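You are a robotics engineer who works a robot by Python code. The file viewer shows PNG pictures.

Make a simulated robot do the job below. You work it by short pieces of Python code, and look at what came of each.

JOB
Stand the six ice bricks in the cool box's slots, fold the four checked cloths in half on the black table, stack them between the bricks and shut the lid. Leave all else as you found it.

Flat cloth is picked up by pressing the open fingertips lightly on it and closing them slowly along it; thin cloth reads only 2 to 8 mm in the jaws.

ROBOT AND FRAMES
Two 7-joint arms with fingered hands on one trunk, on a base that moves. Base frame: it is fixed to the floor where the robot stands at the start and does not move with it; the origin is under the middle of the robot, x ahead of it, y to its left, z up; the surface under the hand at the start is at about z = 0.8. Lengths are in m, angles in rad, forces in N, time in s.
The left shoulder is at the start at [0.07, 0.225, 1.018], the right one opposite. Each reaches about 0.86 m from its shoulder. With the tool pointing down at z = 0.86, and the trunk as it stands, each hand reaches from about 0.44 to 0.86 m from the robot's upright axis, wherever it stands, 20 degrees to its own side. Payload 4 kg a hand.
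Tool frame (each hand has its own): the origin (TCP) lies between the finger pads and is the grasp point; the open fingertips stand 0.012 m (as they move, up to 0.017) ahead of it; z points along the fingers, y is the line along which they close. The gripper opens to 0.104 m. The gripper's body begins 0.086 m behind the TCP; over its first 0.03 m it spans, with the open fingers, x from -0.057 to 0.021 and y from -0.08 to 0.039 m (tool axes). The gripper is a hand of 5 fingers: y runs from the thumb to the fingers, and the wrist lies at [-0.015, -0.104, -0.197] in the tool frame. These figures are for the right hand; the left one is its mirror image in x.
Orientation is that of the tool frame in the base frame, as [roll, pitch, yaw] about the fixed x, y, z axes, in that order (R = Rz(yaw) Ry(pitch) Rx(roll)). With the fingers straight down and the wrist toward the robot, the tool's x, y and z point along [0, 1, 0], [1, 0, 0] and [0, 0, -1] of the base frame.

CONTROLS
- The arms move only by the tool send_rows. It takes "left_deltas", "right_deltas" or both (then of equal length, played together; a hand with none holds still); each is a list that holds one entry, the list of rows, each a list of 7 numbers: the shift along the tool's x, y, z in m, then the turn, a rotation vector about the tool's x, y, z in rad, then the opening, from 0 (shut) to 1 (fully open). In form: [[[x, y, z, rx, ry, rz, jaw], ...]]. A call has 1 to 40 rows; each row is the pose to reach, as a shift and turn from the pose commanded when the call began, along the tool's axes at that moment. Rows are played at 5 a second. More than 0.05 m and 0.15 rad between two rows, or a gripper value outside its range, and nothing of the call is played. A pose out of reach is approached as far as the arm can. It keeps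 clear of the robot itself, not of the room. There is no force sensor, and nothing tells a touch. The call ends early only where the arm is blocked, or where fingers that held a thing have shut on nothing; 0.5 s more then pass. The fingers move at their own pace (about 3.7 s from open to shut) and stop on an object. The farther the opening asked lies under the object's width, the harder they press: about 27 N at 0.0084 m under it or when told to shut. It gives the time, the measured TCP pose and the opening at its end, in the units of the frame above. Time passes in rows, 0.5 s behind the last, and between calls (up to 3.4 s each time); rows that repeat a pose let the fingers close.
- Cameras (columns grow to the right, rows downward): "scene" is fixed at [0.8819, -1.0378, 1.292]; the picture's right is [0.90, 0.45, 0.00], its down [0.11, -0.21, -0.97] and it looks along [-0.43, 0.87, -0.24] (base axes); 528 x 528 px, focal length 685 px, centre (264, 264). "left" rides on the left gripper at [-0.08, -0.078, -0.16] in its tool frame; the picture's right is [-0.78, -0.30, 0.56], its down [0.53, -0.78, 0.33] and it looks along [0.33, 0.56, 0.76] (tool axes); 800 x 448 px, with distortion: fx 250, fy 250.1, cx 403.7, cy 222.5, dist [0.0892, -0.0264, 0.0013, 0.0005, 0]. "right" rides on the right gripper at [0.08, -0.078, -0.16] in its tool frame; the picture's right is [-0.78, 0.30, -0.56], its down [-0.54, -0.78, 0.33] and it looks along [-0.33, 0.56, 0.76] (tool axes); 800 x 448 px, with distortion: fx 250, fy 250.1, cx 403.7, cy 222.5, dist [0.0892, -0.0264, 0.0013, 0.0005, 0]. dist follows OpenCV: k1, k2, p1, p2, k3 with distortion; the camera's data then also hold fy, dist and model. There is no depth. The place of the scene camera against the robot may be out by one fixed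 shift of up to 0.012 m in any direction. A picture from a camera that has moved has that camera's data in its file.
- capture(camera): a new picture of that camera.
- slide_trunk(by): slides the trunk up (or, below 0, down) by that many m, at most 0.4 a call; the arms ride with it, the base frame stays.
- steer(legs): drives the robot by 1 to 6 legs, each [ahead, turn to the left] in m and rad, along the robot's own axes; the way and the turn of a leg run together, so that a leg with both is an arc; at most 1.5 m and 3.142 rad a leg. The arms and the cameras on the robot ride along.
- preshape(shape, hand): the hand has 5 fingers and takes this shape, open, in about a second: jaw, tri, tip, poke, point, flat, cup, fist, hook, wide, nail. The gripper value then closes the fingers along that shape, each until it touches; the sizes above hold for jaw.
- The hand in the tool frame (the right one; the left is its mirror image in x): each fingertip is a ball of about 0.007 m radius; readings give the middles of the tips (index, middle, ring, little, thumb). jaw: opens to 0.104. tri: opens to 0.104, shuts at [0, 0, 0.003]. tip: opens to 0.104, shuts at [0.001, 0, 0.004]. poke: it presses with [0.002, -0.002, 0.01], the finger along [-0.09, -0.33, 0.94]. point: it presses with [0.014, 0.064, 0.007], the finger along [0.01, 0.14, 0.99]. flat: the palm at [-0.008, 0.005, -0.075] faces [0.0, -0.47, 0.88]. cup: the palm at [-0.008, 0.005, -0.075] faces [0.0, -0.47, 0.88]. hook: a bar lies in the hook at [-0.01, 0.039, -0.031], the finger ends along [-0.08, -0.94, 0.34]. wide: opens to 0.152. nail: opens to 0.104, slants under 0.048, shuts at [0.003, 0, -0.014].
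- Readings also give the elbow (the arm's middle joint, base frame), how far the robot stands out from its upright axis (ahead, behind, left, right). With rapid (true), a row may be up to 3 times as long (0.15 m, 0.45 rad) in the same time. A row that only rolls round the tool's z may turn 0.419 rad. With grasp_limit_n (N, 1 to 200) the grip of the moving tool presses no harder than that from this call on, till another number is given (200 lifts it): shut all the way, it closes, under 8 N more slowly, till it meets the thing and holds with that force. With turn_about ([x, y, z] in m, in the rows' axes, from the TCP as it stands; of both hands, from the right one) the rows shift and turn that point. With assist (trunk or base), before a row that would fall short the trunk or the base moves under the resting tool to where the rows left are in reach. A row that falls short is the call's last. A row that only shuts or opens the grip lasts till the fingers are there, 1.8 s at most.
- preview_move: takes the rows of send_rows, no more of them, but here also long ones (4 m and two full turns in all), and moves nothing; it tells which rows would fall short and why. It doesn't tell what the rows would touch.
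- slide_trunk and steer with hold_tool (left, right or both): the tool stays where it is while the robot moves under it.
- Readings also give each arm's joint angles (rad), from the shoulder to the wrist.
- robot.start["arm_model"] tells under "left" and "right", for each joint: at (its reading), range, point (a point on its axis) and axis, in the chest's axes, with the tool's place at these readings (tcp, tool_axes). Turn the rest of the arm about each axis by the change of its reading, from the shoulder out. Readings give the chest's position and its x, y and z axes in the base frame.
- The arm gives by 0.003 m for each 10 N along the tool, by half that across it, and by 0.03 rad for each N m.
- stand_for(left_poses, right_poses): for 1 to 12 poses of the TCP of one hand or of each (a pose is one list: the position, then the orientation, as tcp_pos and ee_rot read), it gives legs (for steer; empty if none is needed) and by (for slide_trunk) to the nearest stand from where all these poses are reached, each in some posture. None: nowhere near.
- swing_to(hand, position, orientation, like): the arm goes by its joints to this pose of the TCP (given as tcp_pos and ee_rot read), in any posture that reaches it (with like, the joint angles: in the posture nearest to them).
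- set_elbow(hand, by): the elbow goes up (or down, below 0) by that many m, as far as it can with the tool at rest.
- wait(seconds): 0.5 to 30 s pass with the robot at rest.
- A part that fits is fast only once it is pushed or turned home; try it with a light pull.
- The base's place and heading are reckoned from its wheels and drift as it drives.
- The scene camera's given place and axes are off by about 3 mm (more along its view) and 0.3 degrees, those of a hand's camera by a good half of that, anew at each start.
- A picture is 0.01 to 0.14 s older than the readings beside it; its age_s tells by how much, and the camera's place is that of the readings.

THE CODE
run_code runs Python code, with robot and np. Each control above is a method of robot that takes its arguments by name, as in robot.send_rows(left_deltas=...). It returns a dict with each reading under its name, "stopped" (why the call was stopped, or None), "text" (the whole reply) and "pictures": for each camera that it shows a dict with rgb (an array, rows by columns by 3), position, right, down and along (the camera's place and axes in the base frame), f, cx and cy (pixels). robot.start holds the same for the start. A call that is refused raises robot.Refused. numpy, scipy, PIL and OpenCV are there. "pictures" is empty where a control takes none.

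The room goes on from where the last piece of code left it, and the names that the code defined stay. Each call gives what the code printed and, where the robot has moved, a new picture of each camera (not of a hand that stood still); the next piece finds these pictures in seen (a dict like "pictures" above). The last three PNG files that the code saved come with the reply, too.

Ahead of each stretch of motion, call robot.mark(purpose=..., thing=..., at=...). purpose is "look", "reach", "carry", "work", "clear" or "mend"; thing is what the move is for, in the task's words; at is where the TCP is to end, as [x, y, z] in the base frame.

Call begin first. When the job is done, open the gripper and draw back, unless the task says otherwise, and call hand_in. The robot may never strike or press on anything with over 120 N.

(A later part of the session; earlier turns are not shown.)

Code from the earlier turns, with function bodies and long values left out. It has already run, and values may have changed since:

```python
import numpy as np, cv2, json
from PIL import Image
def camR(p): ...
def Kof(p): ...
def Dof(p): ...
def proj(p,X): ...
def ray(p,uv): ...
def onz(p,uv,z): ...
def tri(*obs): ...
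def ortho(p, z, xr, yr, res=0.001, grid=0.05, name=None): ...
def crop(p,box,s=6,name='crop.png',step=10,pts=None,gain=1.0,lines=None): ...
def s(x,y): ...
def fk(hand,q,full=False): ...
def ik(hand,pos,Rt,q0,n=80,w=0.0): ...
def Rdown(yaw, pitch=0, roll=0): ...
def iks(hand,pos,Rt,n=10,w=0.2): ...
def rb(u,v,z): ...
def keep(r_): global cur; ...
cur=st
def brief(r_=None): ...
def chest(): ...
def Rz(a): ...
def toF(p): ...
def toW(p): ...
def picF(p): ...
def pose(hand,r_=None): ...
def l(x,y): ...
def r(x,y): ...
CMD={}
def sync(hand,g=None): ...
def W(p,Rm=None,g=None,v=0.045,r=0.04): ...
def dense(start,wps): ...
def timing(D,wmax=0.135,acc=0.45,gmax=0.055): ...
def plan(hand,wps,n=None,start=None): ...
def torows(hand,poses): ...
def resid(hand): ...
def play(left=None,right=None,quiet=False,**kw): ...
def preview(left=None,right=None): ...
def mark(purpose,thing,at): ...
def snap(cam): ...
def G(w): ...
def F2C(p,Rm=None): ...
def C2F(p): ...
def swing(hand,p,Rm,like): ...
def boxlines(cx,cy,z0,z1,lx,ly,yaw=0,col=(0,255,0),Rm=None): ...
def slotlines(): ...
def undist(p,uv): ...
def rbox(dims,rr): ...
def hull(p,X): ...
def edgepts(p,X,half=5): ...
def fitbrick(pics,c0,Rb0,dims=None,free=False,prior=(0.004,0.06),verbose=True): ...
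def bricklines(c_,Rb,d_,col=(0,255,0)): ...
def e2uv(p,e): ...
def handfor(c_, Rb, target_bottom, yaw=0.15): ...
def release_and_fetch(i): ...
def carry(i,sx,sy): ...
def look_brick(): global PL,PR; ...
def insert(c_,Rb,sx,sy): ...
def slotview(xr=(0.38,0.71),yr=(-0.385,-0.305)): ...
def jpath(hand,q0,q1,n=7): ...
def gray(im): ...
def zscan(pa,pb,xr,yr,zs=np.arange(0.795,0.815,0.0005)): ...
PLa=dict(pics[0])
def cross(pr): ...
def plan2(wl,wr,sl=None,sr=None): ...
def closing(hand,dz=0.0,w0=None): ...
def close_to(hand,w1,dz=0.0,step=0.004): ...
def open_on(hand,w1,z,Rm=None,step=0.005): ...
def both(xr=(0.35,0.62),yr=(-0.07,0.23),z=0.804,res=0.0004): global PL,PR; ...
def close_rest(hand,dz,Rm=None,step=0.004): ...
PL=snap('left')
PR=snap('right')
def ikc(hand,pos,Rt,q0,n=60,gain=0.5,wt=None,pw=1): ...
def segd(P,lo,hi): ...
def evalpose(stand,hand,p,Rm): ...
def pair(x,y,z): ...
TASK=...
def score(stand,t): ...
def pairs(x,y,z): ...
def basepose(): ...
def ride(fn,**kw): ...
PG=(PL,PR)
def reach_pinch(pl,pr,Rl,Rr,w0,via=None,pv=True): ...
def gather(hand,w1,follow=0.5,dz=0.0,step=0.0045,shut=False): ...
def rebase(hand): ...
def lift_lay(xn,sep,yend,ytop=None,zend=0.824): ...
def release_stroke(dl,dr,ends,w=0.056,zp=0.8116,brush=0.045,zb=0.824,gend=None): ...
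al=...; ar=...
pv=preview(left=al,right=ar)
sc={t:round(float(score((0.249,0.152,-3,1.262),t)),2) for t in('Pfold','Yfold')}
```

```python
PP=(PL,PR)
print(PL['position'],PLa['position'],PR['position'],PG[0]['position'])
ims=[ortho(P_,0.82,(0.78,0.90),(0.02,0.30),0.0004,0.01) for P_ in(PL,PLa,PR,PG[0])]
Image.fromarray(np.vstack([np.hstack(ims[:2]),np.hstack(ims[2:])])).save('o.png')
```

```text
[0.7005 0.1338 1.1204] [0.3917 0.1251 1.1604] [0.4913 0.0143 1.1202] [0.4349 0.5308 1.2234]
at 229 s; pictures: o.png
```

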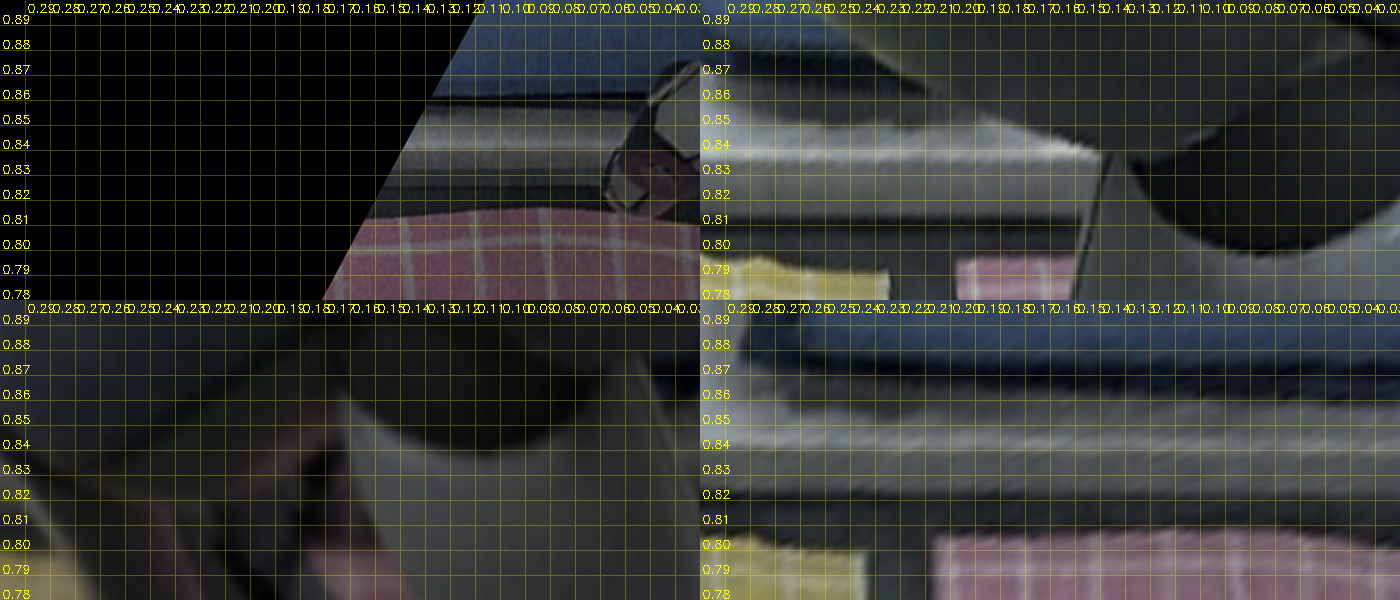

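```python
RL=Rdown(-90.3,0.7); RR=Rdown(89.7,0.7); W0=0.086
pl=np.array([0.779,0.0795+0.002,0.8100]); pr=np.array([0.631,0.085-0.002,0.8100])
def reach_pinch(pl,pr,Rl,Rr,w0,via=None):
    wl=(via[0] if via else [])+[W(pl+[0,0,0.05],Rl,G(w0),r=0.03),W(pl+[0,0,0.009],v=0.025)]
    wr=(via[1] if via else [])+[W(pr+[0,0,0.05],Rr,G(w0),r=0.03),W(pr+[0,0,0.009],v=0.025)]
    return plan2(wl,wr)
def press(pl,pr):
    rebase('left'); rebase('right'); play(*plan2([W(pl,v=0.005)],[W(pr,v=0.005)]))
al,ar=reach_pinch(pl,pr,RL,RR,W0)
bl,br=plan2([W(pl+[0,-0.02,0.08]),W([pl[0],0.17,0.93]),W([pl[0],0.05,0.82]),W([pl[0],0.02,0.82])],[W(pr+[0,0.02,0.08]),W([pr[0],0.17,0.93]),W([pr[0],0.05,0.82]),W([pr[0],0.02,0.82])],al[-1],ar[-1])
pv=preview(left=al+bl,right=ar+br)
if 'every row' in pv['text']:
    play(left=al,right=ar); press(pl,pr)
    mark('work','pink checked cloth',pr)
    play(left=gather('left',0.058,0.45),right=gather('right',0.058,0.45))
    print(cur['left_fingertips']); print(cur['right_fingertips'])
    both(xr=(0.58,0.85),yr=(-0.07,0.23))
```

```text
every row is in reach
left fingertips at the last pose, as now bent (base frame): [[1.027, -0.573, 0.817], [1.023, -0.59, 0.817], [1.018, -0.606, 0.821], [1.015, -0.62, 0.836], [1.123, -0.605, 0.817]]
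right fingertips at the last pose, as now bent (base frame): [[1.161, -0.455, 0.817], [1.157, -0.472, 0.817], [1.153, -0.488, 0.821], [1.147, -0.501, 0.835], [1.062, -0.435, 0.816]]
left 7 rows; at [0.7786 0.0815 0.8194] resid [-0.4 -0.   0.4] [-0.19  0.23  0.22] open 0.0864 q [ 1.01  0.23 -1.42  1.12  1.58 -0.86 -0.88] elbow [0.6  0.42 1.09] t 231.0
right 7 rows; at [0.6304 0.0832 0.8191] resid [-0.6  0.2  0.1] [ 0.02  0.29 -0.39] open 0.086 q [ 0.63  0.68 -1.18  1.83  1.25 -0.96 -0.7 ] elbow [ 0.47 -0.28  1.05] t 231.0
left 2 rows; at [0.7783 0.0817 0.8117] resid [-0.7  0.2  1.7] [-0.19  0.23  0.28] open 0.086 q [ 1.    0.22 -1.42  1.09  1.58 -0.85 -0.9 ] elbow [0.6  0.42 1.09] t 231.9
right 2 rows; at [0.63   0.0837 0.8121] resid [-1.   0.7  2.1] [-0.09  0.17 -0.39] open 0.086 q [ 0.62  0.68 -1.18  1.82  1.24 -0.95 -0.71] elbow [ 0.47 -0.27  1.05] t 231.9
left 7 rows; at [0.7777 0.0746 0.8118] resid [-1.3 -0.6  1.8] [-0.31  0.23  0.22] open 0.0336 q [ 1.    0.2  -1.42  1.08  1.58 -0.85 -0.9 ] elbow [0.6  0.41 1.09] t 237.1
right 7 rows; at [0.6297 0.0911 0.8125] resid [-1.4  1.8  2.5] [-0.21  0.12 -0.39] open 0.0604 q [ 0.62  0.66 -1.19  1.82  1.22 -0.95 -0.69] elbow [ 0.47 -0.27  1.05] t 237.1
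[[-0.0063, 0.0223, 0.0027], [0.0108, 0.0239, 0.0043], [0.0279, 0.0188, -0.0008], [0.042, 0.0201, -0.0128], [-0.0015, -0.02, 0.0018]]
[[0.0054, 0.0361, 0.0037], [-0.01, 0.0361, 0.005], [-0.0277, 0.0355, -0.0001], [-0.0419, 0.037, -0.0118], [0.0002, -0.039, 0.0038]]
at 237 s; pictures: scene, right, left, o.png
```

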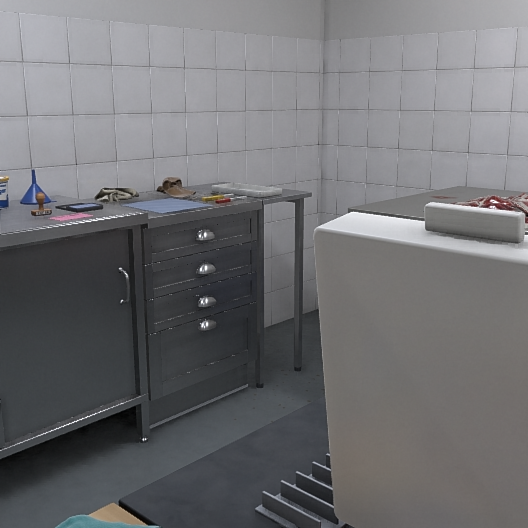

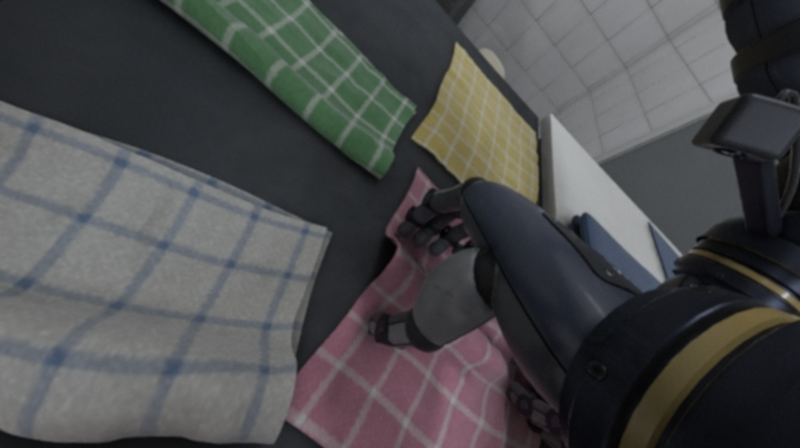

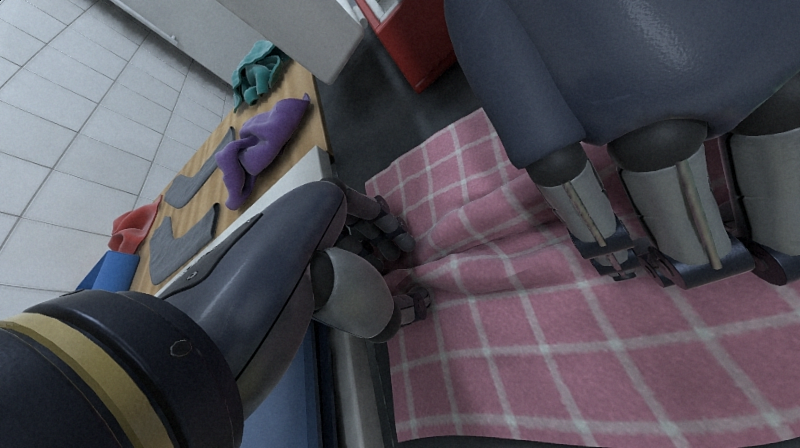

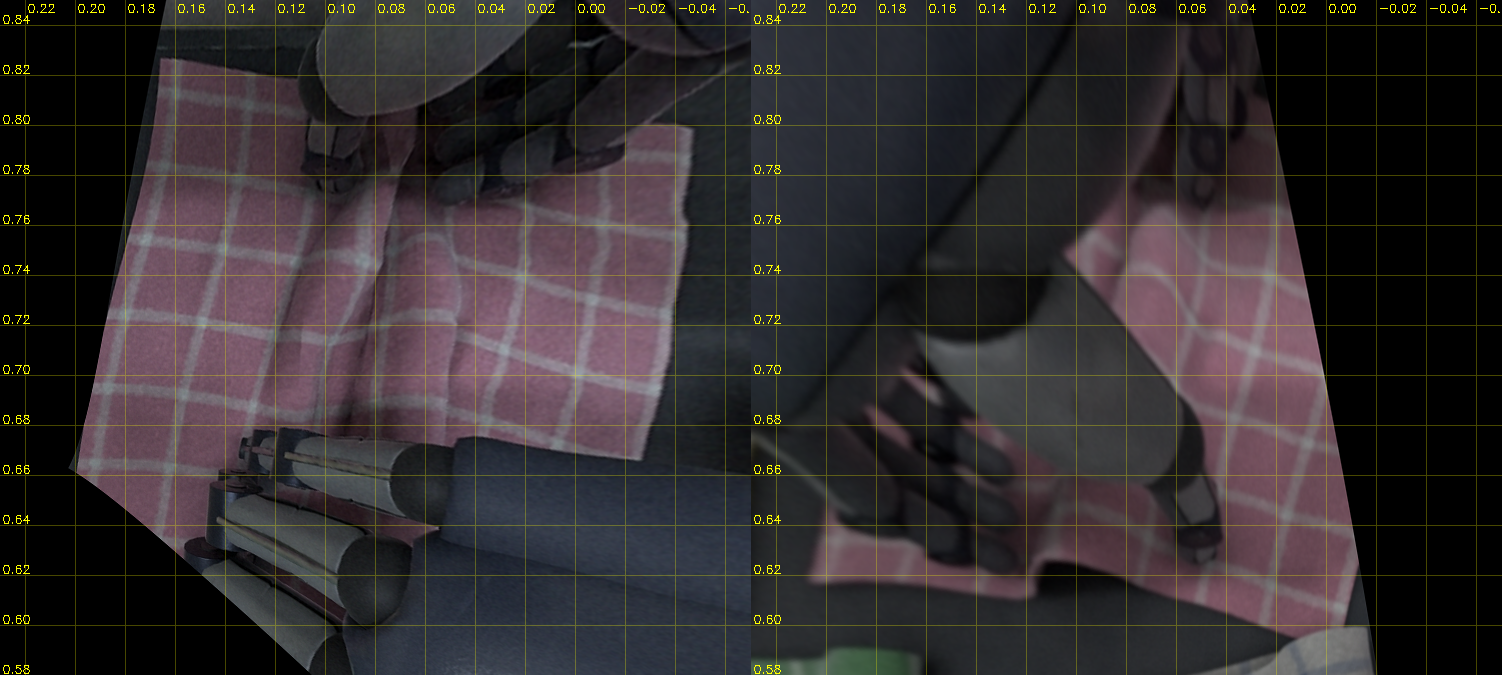

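```python
p,Rm,g=CMD['left']
gl=[(p+[0,-0.011*min(1,(k+1)/5),0.001*min(1,(k+1)/8)],Rdown(-90.3,0.2),G(w)) for k,w in enumerate(np.linspace(0.058,0.013,11)[1:])]; gl+=[(gl[-1][0],gl[-1][1],0.0)]
play(left=gl,right=gather('right',0.013,0.2,0.0014,shut=True))
print(cur['left_fingertips']); print(cur['right_fingertips'])
both(xr=(0.58,0.85),yr=(-0.07,0.23)); Image.open('o.png').save('o1.png')
assert min(cur['left_gripper_width'],cur['right_gripper_width'])>0.003
RL=Rdown(-90); RR=Rdown(90)
sep=np.linalg.norm((CMD['left'][0]-CMD['right'][0])[:2]); print(sep)
al,ar=lift_lay(0.630,sep,0.06,0.17)
pv=preview(left=al,right=ar)
if 'every row' in pv['text']:
    play(left=al,right=ar)
    both(xr=(0.58,0.85),yr=(-0.07,0.23),z=0.805)
```

```text
left 11 rows; at [0.778  0.0643 0.8114] resid [-0.9  0.1  0.4] [-0.01  0.11  0.22] open 0.0136 q [ 1.01  0.17 -1.43  1.05  1.56 -0.86 -0.87] elbow [0.6  0.4  1.09] t 240.8
right 11 rows; at [0.6303 0.0938 0.8118] resid [-0.8  0.   0.4] [-0.09  0.23 -0.39] open 0.0116 q [ 0.63  0.65 -1.19  1.81  1.22 -0.96 -0.69] elbow [ 0.47 -0.27  1.04] t 240.8
[[-0.0057, 0.0122, 0.0032], [0.011, 0.0117, 0.0016], [0.0272, 0.0106, -0.0001], [0.043, 0.0119, -0.0124], [-0.0022, -0.0021, -0.0009]]
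[[0.0061, 0.0105, 0.0035], [-0.0109, 0.0098, 0.0021], [-0.0269, 0.0096, -0.0003], [-0.0432, 0.0117, -0.0119], [0.0019, -0.0019, -0.0013]]
0.15084289249270913
every row is in reach
left fingertips at the last pose, as now bent (base frame): [[1.102, -0.595, 0.822], [1.098, -0.612, 0.822], [1.096, -0.628, 0.824], [1.09, -0.643, 0.836], [1.115, -0.602, 0.825]]
right fingertips at the last pose, as now bent (base frame): [[1.162, -0.454, 0.821], [1.157, -0.471, 0.822], [1.152, -0.486, 0.824], [1.15, -0.502, 0.836], [1.149, -0.455, 0.825]]
left 21 rows; at [0.78   0.0606 0.8243] resid [-0.8  0.6  0.3] [-0.21  0.23 -0.08] open 0.0084 q [ 1.03  0.17 -1.43  1.08  1.56 -0.87 -0.84] elbow [0.61 0.4  1.1 ] t 245.7
right 21 rows; at [0.6289 0.0605 0.8242] resid [-1.1  0.5  0.2] [-0.21  0.29 -0.23] open 0.0052 q [ 0.63  0.74 -1.16  1.86  1.28 -0.98 -0.74] elbow [ 0.46 -0.29  1.06] t 245.7
at 246 s; pictures: scene, right, left, o1.png, o.png
```

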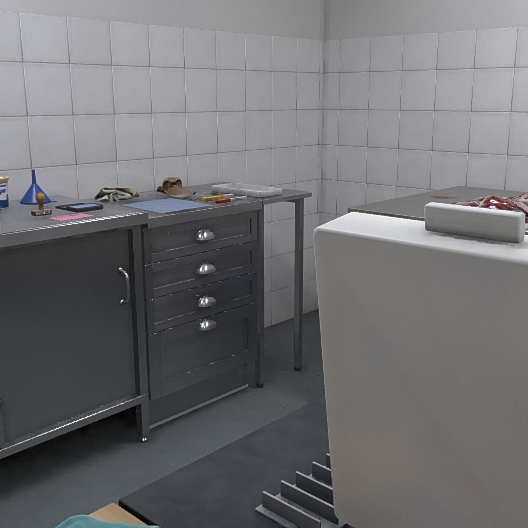

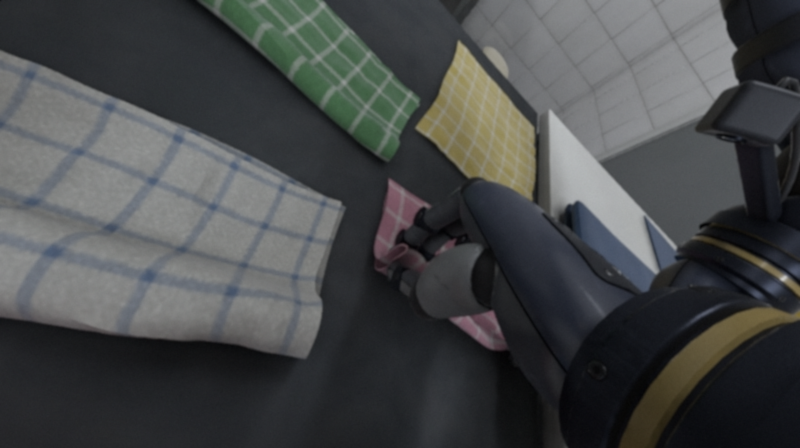

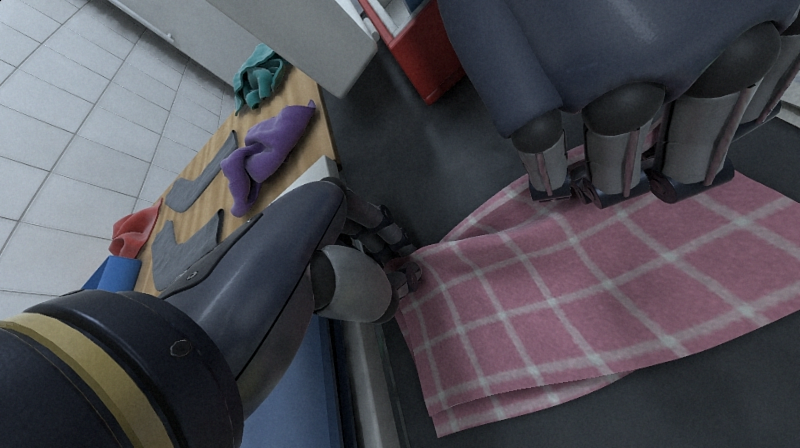

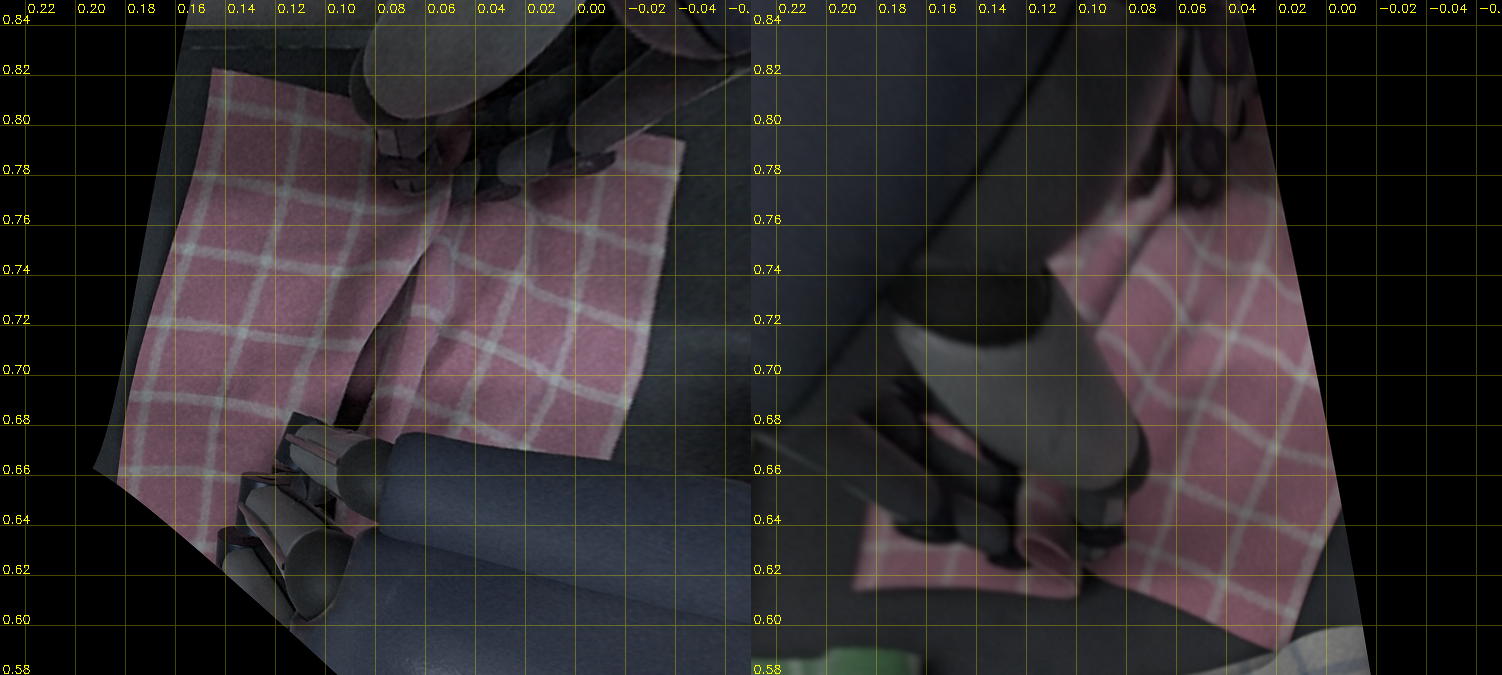

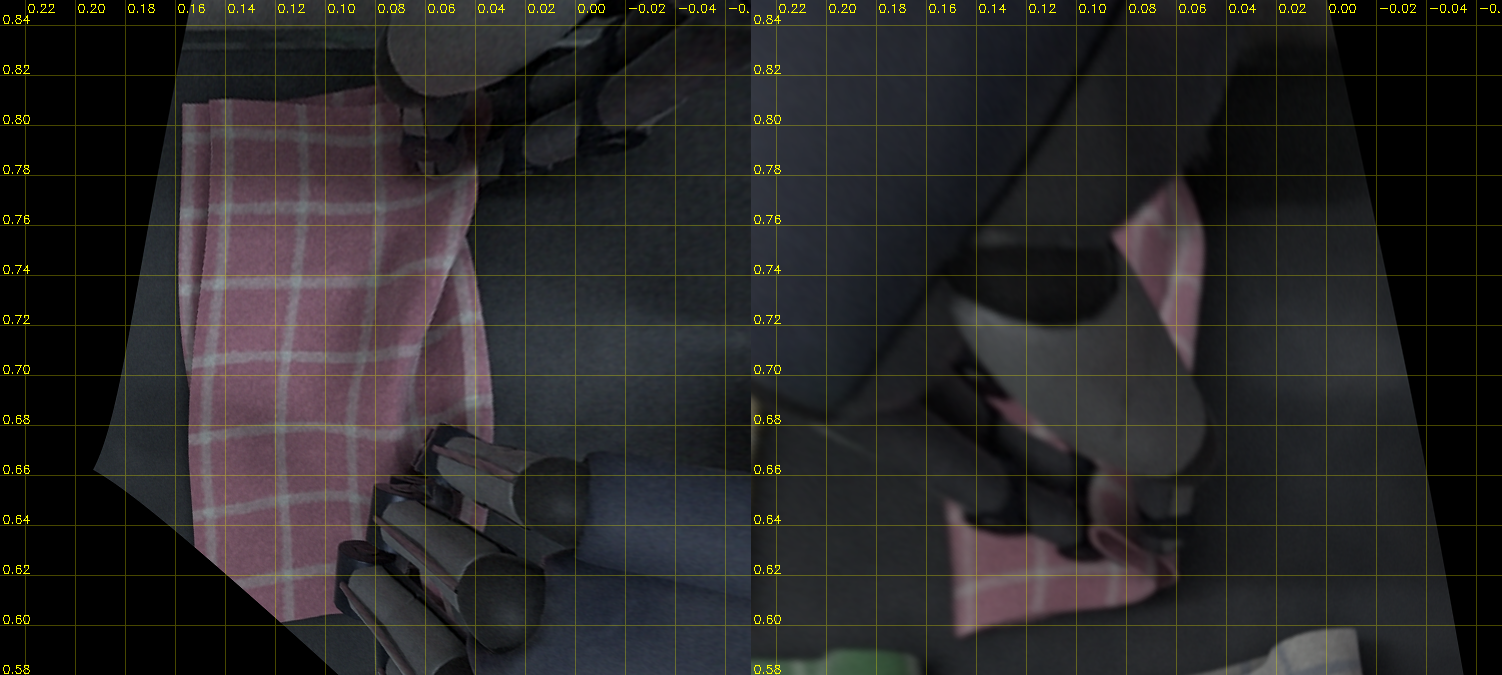

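```python
RL=Rdown(-90,0.5); RR=Rdown(90,0.7)
al,ar=release_stroke((0.0,0.007),(0.004,-0.012),(([0.779,0.33,0.90],RL),([0.628,0.335,0.90],RR)),gend=G(0.086),brush=0.042)
pv=preview(left=al,right=ar)
if 'every row' in pv['text']:
    mark('clear','pink checked cloth',[0.628,0.335,0.90])
    play(left=al,right=ar)
    both(xr=(0.57,0.85),yr=(-0.04,0.52),z=0.804,res=0.0006)
```

```text
every row is in reach
left fingertips at the last pose, as now bent (base frame): [[1.364, -0.662, 0.897], [1.362, -0.678, 0.897], [1.361, -0.694, 0.9], [1.355, -0.709, 0.912], [1.377, -0.669, 0.9]]
right fingertips at the last pose, as now bent (base frame): [[1.429, -0.523, 0.896], [1.422, -0.539, 0.897], [1.415, -0.554, 0.9], [1.412, -0.568, 0.911], [1.415, -0.524, 0.9]]
left 29 rows; at [0.7785 0.3304 0.9   ] resid [-0.5  0.4  0. ] [-0.28 -0.11 -0.02] open 0.086 q [ 1.04  0.84 -1.28  1.46  1.84 -1.08 -1.15] elbow [0.53 0.6  1.15] t 252.0
right 29 rows; at [0.6284 0.336  0.8997] resid [ 0.4  1.  -0.3] [-0.32  0.29 -0.17] open 0.0856 q [ 0.84 -0.   -1.28  1.56  0.98 -1.14 -0.25] elbow [ 0.56 -0.06  1.05] t 252.0
at 252 s; pictures: scene, right, left, o.png
```

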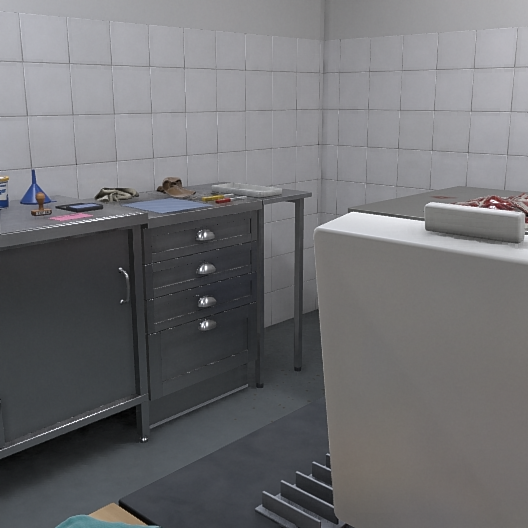

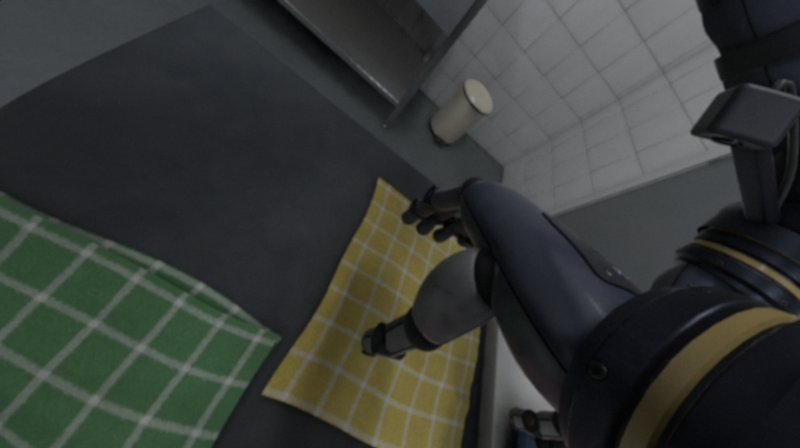

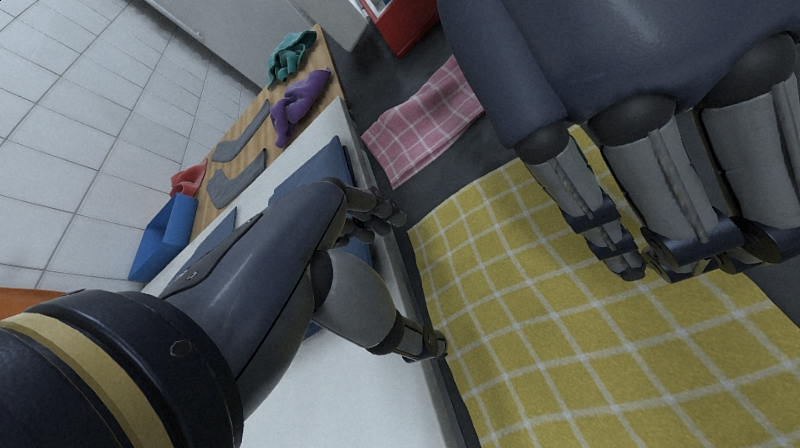

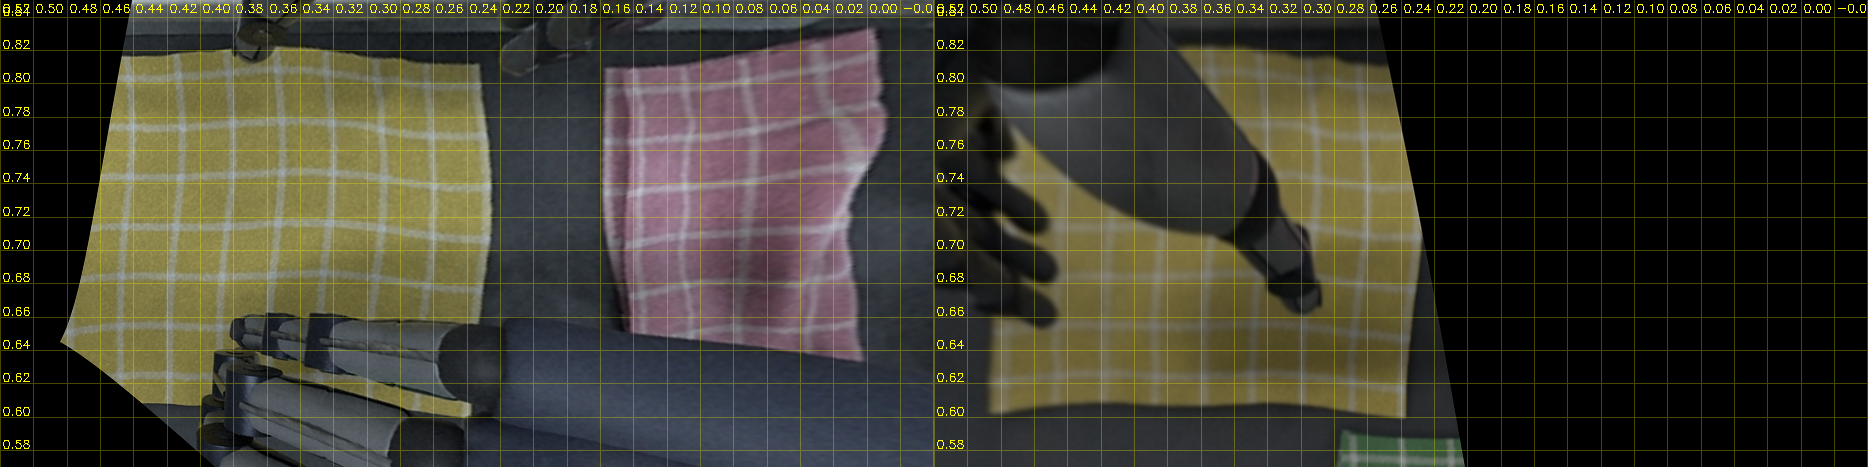

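```python
RL=Rdown(-90,0.5); RR=Rdown(90,0.7)
pl=np.array([0.779,0.3535,0.8100]); pr=np.array([0.631,0.361,0.8100])
mark('reach','yellow checked cloth',pr)
al,ar=plan2([W(pl+[0,-0.002,0.035],RL,r=0.02),W(pl+[0,0,0.009],v=0.025)],[W(pr+[0,-0.002,0.035],RR,r=0.02),W(pr+[0,0,0.009],v=0.025)])
play(left=al,right=ar); press(pl,pr)
mark('work','yellow checked cloth',pr)
play(left=gather('left',0.058,0.55),right=gather('right',0.058,0.55))
print(cur['left_fingertips']); print(cur['right_fingertips'])
both(xr=(0.58,0.85),yr=(0.21,0.51))
```

```text
left 5 rows; at [0.7778 0.3542 0.8186] resid [-1.2  0.7 -0.4] [-0.22 -0.11 -0.02] open 0.086 q [ 0.91  0.78 -1.27  1.27  1.86 -1.02 -1.36] elbow [0.53 0.59 1.12] t 253.4
right 5 rows; at [0.6315 0.3614 0.8178] resid [ 0.5  0.4 -1.2] [-0.21  0.29 -0.11] open 0.0856 q [ 0.89 -0.07 -1.53  1.29  1.08 -0.84 -0.29] elbow [ 0.57 -0.04  1.06] t 253.4
left 2 rows; at [0.7791 0.3529 0.8116] resid [ 0.1 -0.6  1.6] [-0.28 -0.17 -0.02] open 0.086 q [ 0.9   0.77 -1.27  1.24  1.86 -1.02 -1.38] elbow [0.53 0.58 1.11] t 254.2
right 2 rows; at [0.6306 0.3611 0.812 ] resid [-0.4  0.1  2. ] [-0.09  0.17 -0.23] open 0.0856 q [ 0.88 -0.07 -1.53  1.28  1.08 -0.83 -0.3 ] elbow [ 0.56 -0.04  1.06] t 254.2
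left 7 rows; at [0.7791 0.3439 0.8117] resid [ 0.1 -1.9  1.7] [-0.22  0.   -0.02] open 0.0564 q [ 0.91  0.76 -1.28  1.25  1.85 -1.01 -1.35] elbow [0.53 0.58 1.11] t 256.0
right 7 rows; at [0.6303 0.37   0.8125] resid [-0.7  1.3  2.5] [-0.21  0.29 -0.23] open 0.0564 q [ 0.88 -0.1  -1.53  1.25  1.08 -0.83 -0.31] elbow [ 0.56 -0.03  1.06] t 256.0
[[-0.0059, 0.0357, 0.0042], [0.0105, 0.0357, 0.0042], [0.0284, 0.036, 0.0004], [0.0429, 0.0379, -0.0122], [-0.0007, -0.036, 0.0029]]
[[0.0066, 0.0371, 0.0041], [-0.0107, 0.0347, 0.0037], [-0.0287, 0.0366, 0.0001], [-0.0431, 0.0379, -0.0116], [0.0, -0.0351, 0.003]]
at 256 s; pictures: scene, right, left, o.png
```

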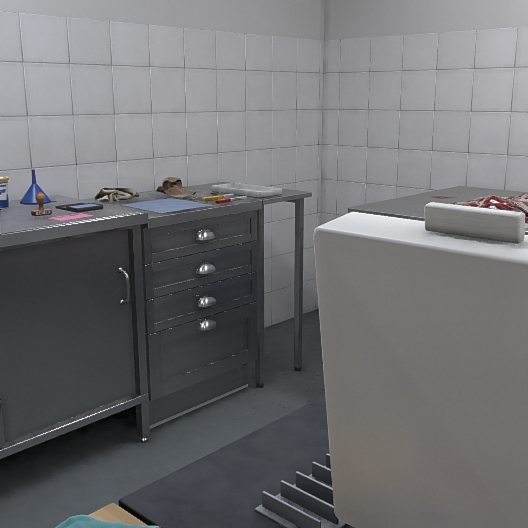

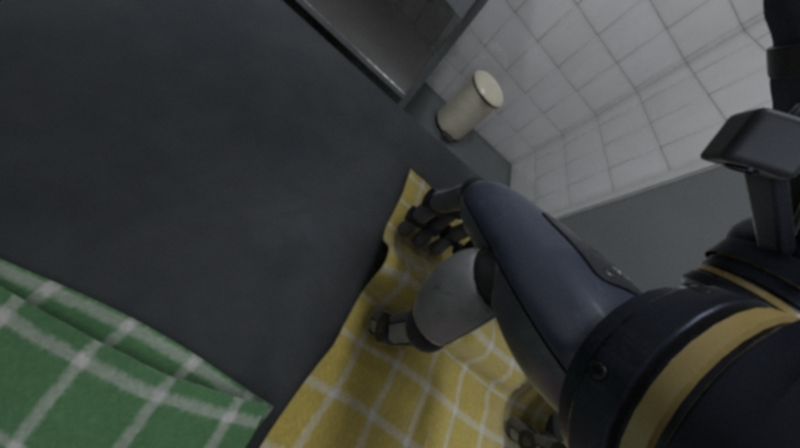

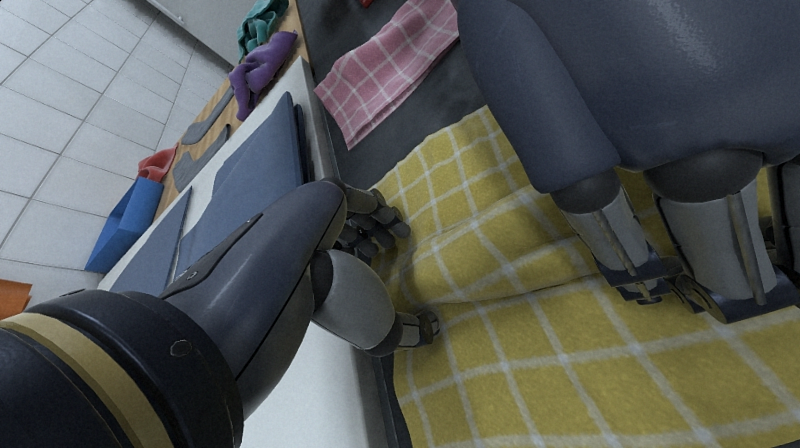

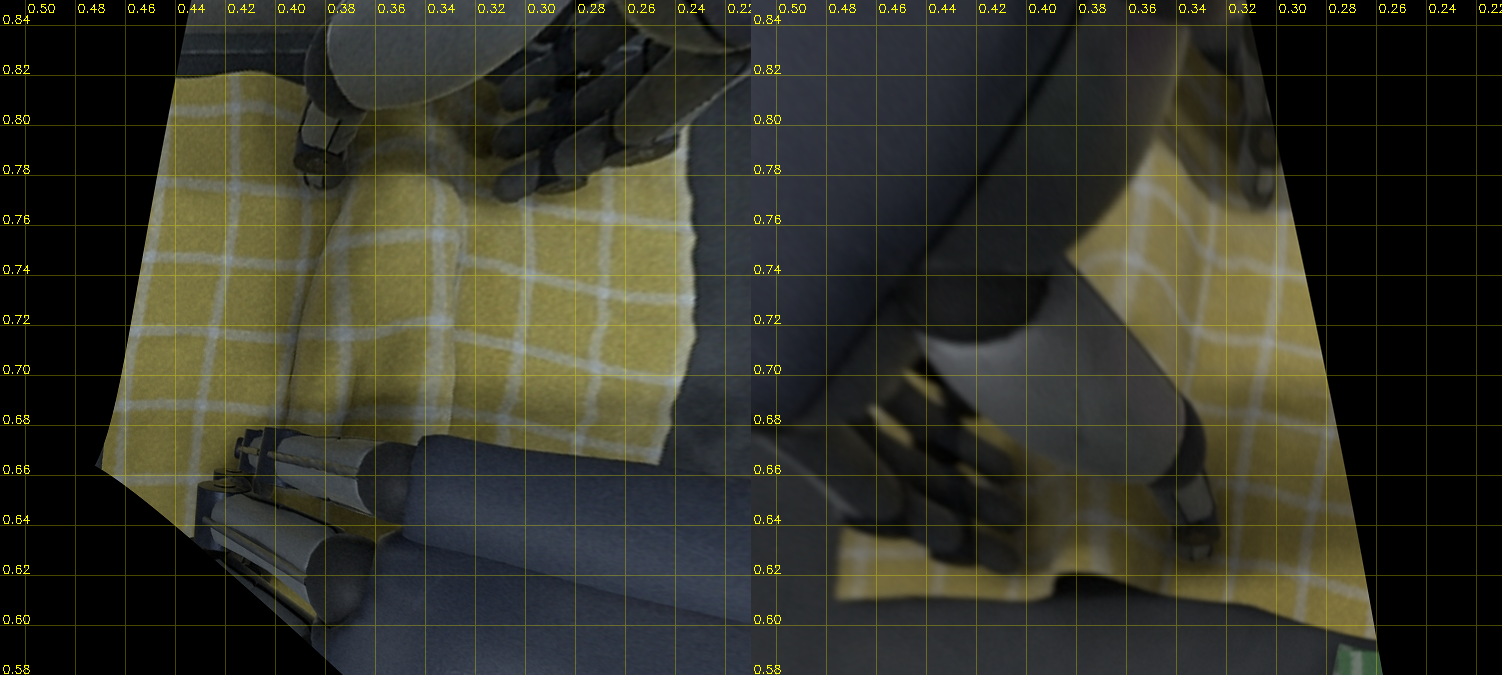

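```python
play(left=gather('left',0.013,0.15,0.001,shut=True),right=gather('right',0.013,0.15,0.0014,shut=True))
print(cur['left_fingertips']); print(cur['right_fingertips'])
both(xr=(0.58,0.85),yr=(0.21,0.51)); Image.open('o.png').save('o1.png')
assert min(cur['left_gripper_width'],cur['right_gripper_width'])>0.003
RL=Rdown(-90); RR=Rdown(90)
sep=np.linalg.norm((CMD['left'][0]-CMD['right'][0])[:2]); print(sep)
al,ar=lift_lay(0.630,sep,0.228,0.345)
pv=preview(left=al,right=ar)
if 'every row' in pv['text']:
    play(left=al,right=ar)
    both(xr=(0.58,0.85),yr=(0.10,0.40),z=0.805)
```

```text
left 11 rows; at [0.7792 0.3422 0.8117] resid [ 0.2 -0.3  0.7] [-0.22  0.11 -0.02] open 0.0104 q [ 0.91  0.75 -1.28  1.25  1.85 -1.01 -1.35] elbow [0.53 0.58 1.11] t 262.4
right 11 rows; at [0.6301 0.3717 0.8122] resid [-0.9 -0.3  0.8] [-0.21  0.29 -0.23] open 0.0116 q [ 0.88 -0.11 -1.53  1.24  1.08 -0.83 -0.3 ] elbow [ 0.56 -0.03  1.06] t 262.4
[[-0.006, 0.0126, 0.003], [0.0113, 0.0108, 0.0036], [0.0285, 0.0093, 0.0008], [0.0428, 0.0108, -0.0121], [-0.0007, -0.0023, 0.0005]]
[[0.0055, 0.0105, 0.0037], [-0.0111, 0.0126, 0.0027], [-0.0279, 0.0091, 0.0004], [-0.0434, 0.0118, -0.0121], [0.0007, -0.0015, -0.0004]]
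0.1509405461807289
every row is in reach
left fingertips at the last pose, as now bent (base frame): [[1.264, -0.638, 0.821], [1.261, -0.654, 0.821], [1.258, -0.672, 0.823], [1.253, -0.686, 0.836], [1.276, -0.647, 0.824]]
right fingertips at the last pose, as now bent (base frame): [[1.325, -0.497, 0.822], [1.32, -0.513, 0.822], [1.314, -0.529, 0.825], [1.312, -0.544, 0.837], [1.311, -0.498, 0.826]]
left 19 rows; at [0.7812 0.2278 0.8243] resid [ 0.3 -0.2  0.3] [0.09 0.11 0.09] open 0.0076 q [ 0.98  0.57 -1.36  1.3   1.69 -0.93 -1.06] elbow [0.57 0.53 1.1 ] t 266.9
right 19 rows; at [0.6297 0.2278 0.8246] resid [-0.3 -0.2  0.6] [-0.09  0.17 -0.23] open 0.0056 q [ 0.92  0.32 -1.54  1.67  1.12 -0.83 -0.3 ] elbow [ 0.56 -0.17  1.07] t 266.9
at 267 s; pictures: scene, right, left, o1.png, o.png
```

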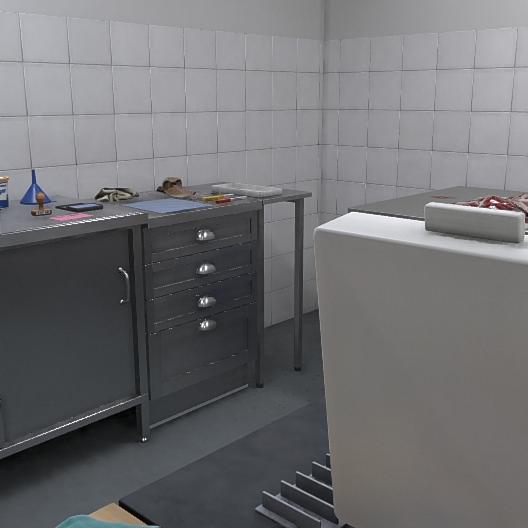

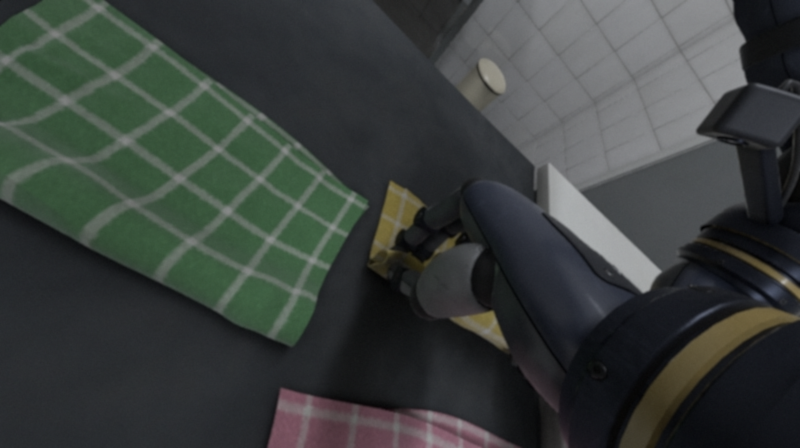

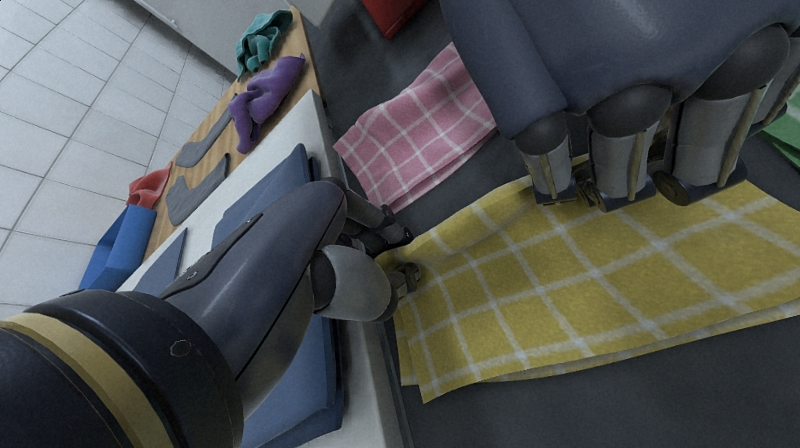

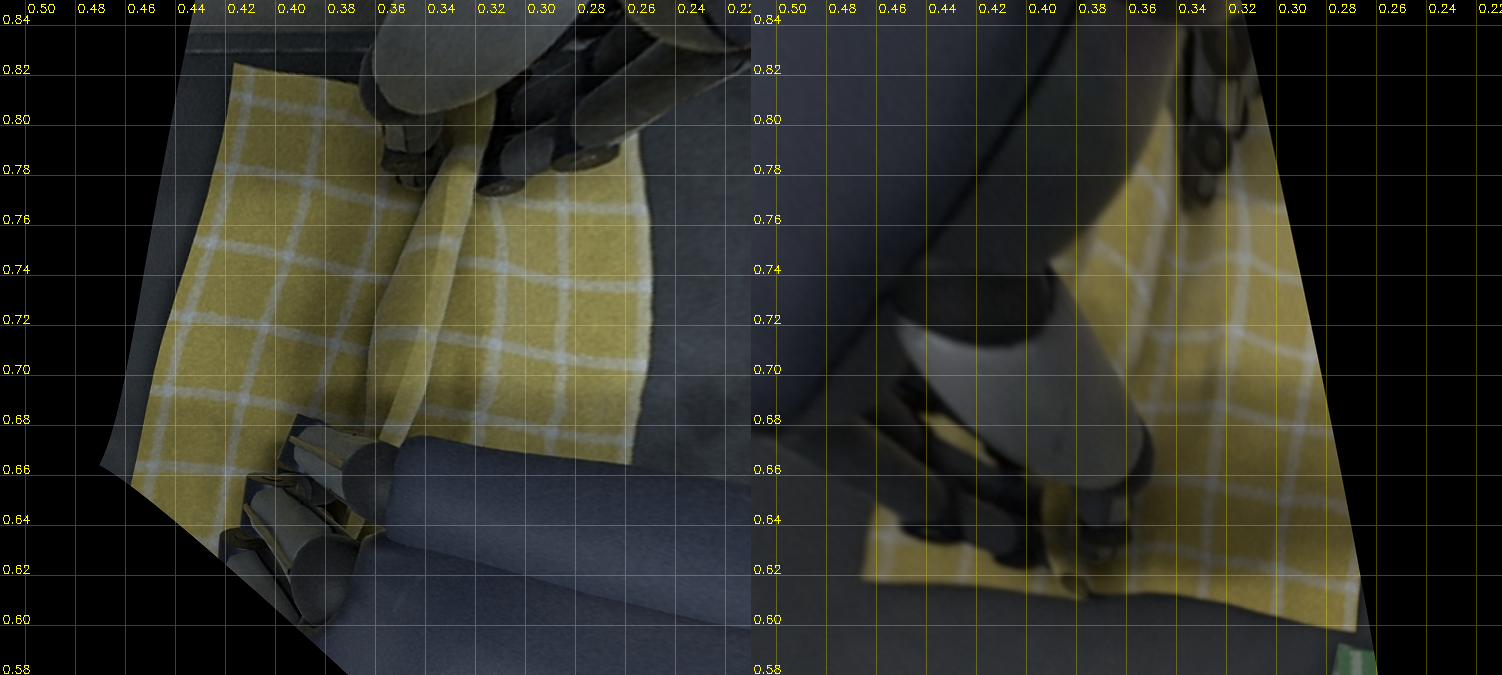

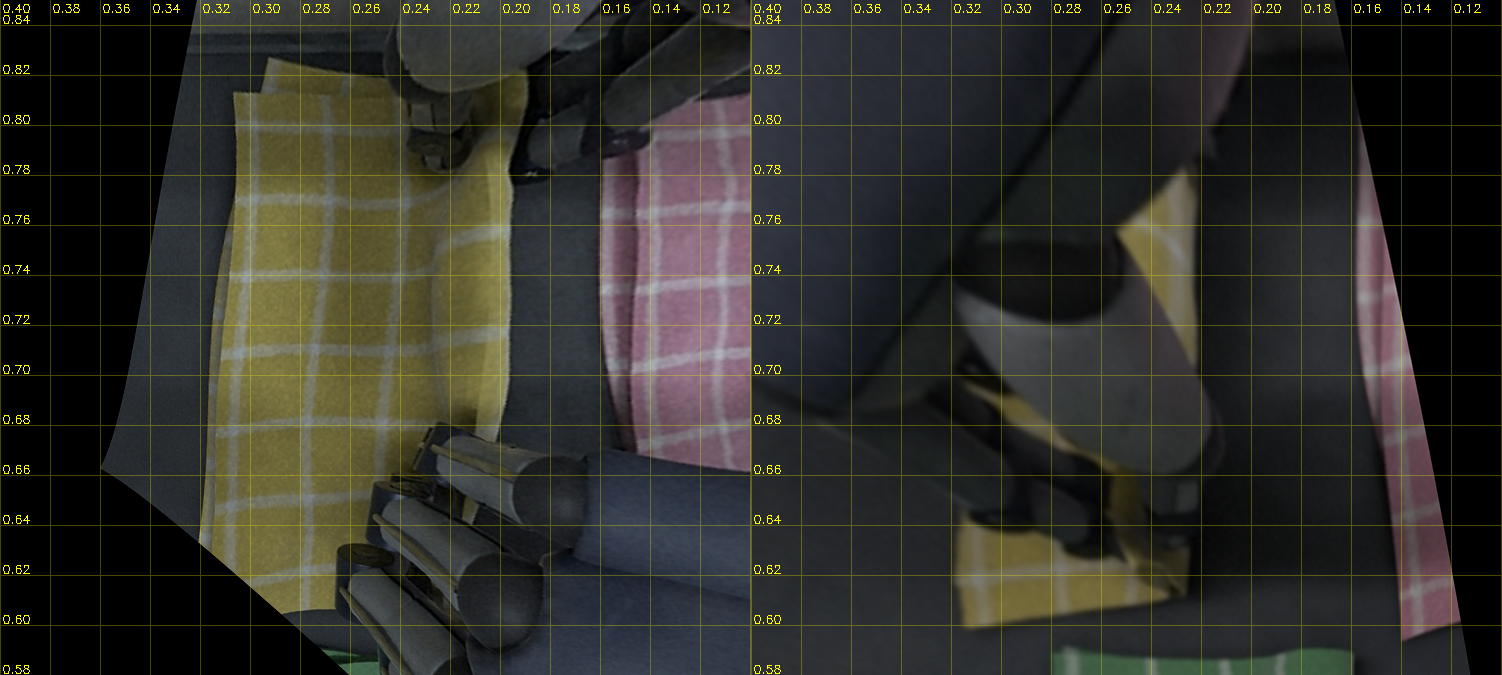

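```python
al,ar=release_stroke((0.005,-0.011),(0.011,0.003),(([0.765,0.305,0.95],Rdown(-64)),([0.630,0.240,0.95],Rdown(116))),gend=G(0.046),brush=0.04,zb=0.826)
pv=preview(left=al,right=ar)
if 'every row' in pv['text']:
    mark('clear','yellow checked cloth',[0.63,0.24,0.95])
    play(left=al,right=ar)
    both(xr=(0.57,0.85),yr=(-0.04,0.38),z=0.805,res=0.0005); Image.open('o.png').save('o1.png'); PY=(PL,PR)
    mark('reach','pink checked cloth',[0.63,0.03,0.812])
    ride(robot.steer,legs=[[0,np.radians(-30-basepose()[1])]])
    print(pose('left')[0],pose('right')[0],toF(cur['right_elbow']))
    both(xr=(0.34,0.85),yr=(-0.20,0.36),z=0.805,res=0.0006)
```

```text
every row is in reach
left fingertips at the last pose, as now bent (base frame): [[1.339, -0.647, 0.946], [1.345, -0.664, 0.947], [1.351, -0.68, 0.949], [1.352, -0.695, 0.962], [1.353, -0.65, 0.95]]
right fingertips at the last pose, as now bent (base frame): [[1.334, -0.495, 0.947], [1.335, -0.512, 0.948], [1.336, -0.53, 0.951], [1.339, -0.543, 0.963], [1.322, -0.503, 0.951]]
left 25 rows; at [0.7654 0.3047 0.9501] resid [ 0.4 -0.3  0.1] [0.03 0.14 0.1 ] open 0.0464 q [ 1.12  0.96 -1.34  1.8   1.49 -0.88 -0.34] elbow [0.52 0.63 1.18] t 272.3
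right 25 rows; at [0.6301 0.2404 0.9507] resid [0.1 0.4 0.7] [-0.24  0.01  0.01] open 0.0456 q [ 1.16  0.24 -1.44  1.67  1.6  -1.14 -0.74] elbow [ 0.61 -0.15  1.14] t 272.3
base [0.2458 0.1507 1.2632] -29.7 [] [(array([ 0. , -0.4, -0.1]), array([ 0.1 ,  0.11, -0.01])), (array([0.1, 0.1, 0.5]), array([-0.08,  0.18, -0.16]))] 274.2
[0.7772 0.0432 0.9499] [0.6276 0.0498 0.9505] [ 0.4248 -0.2804  1.135 ]
at 274 s; pictures: scene, right, left, o1.png, o.png
```

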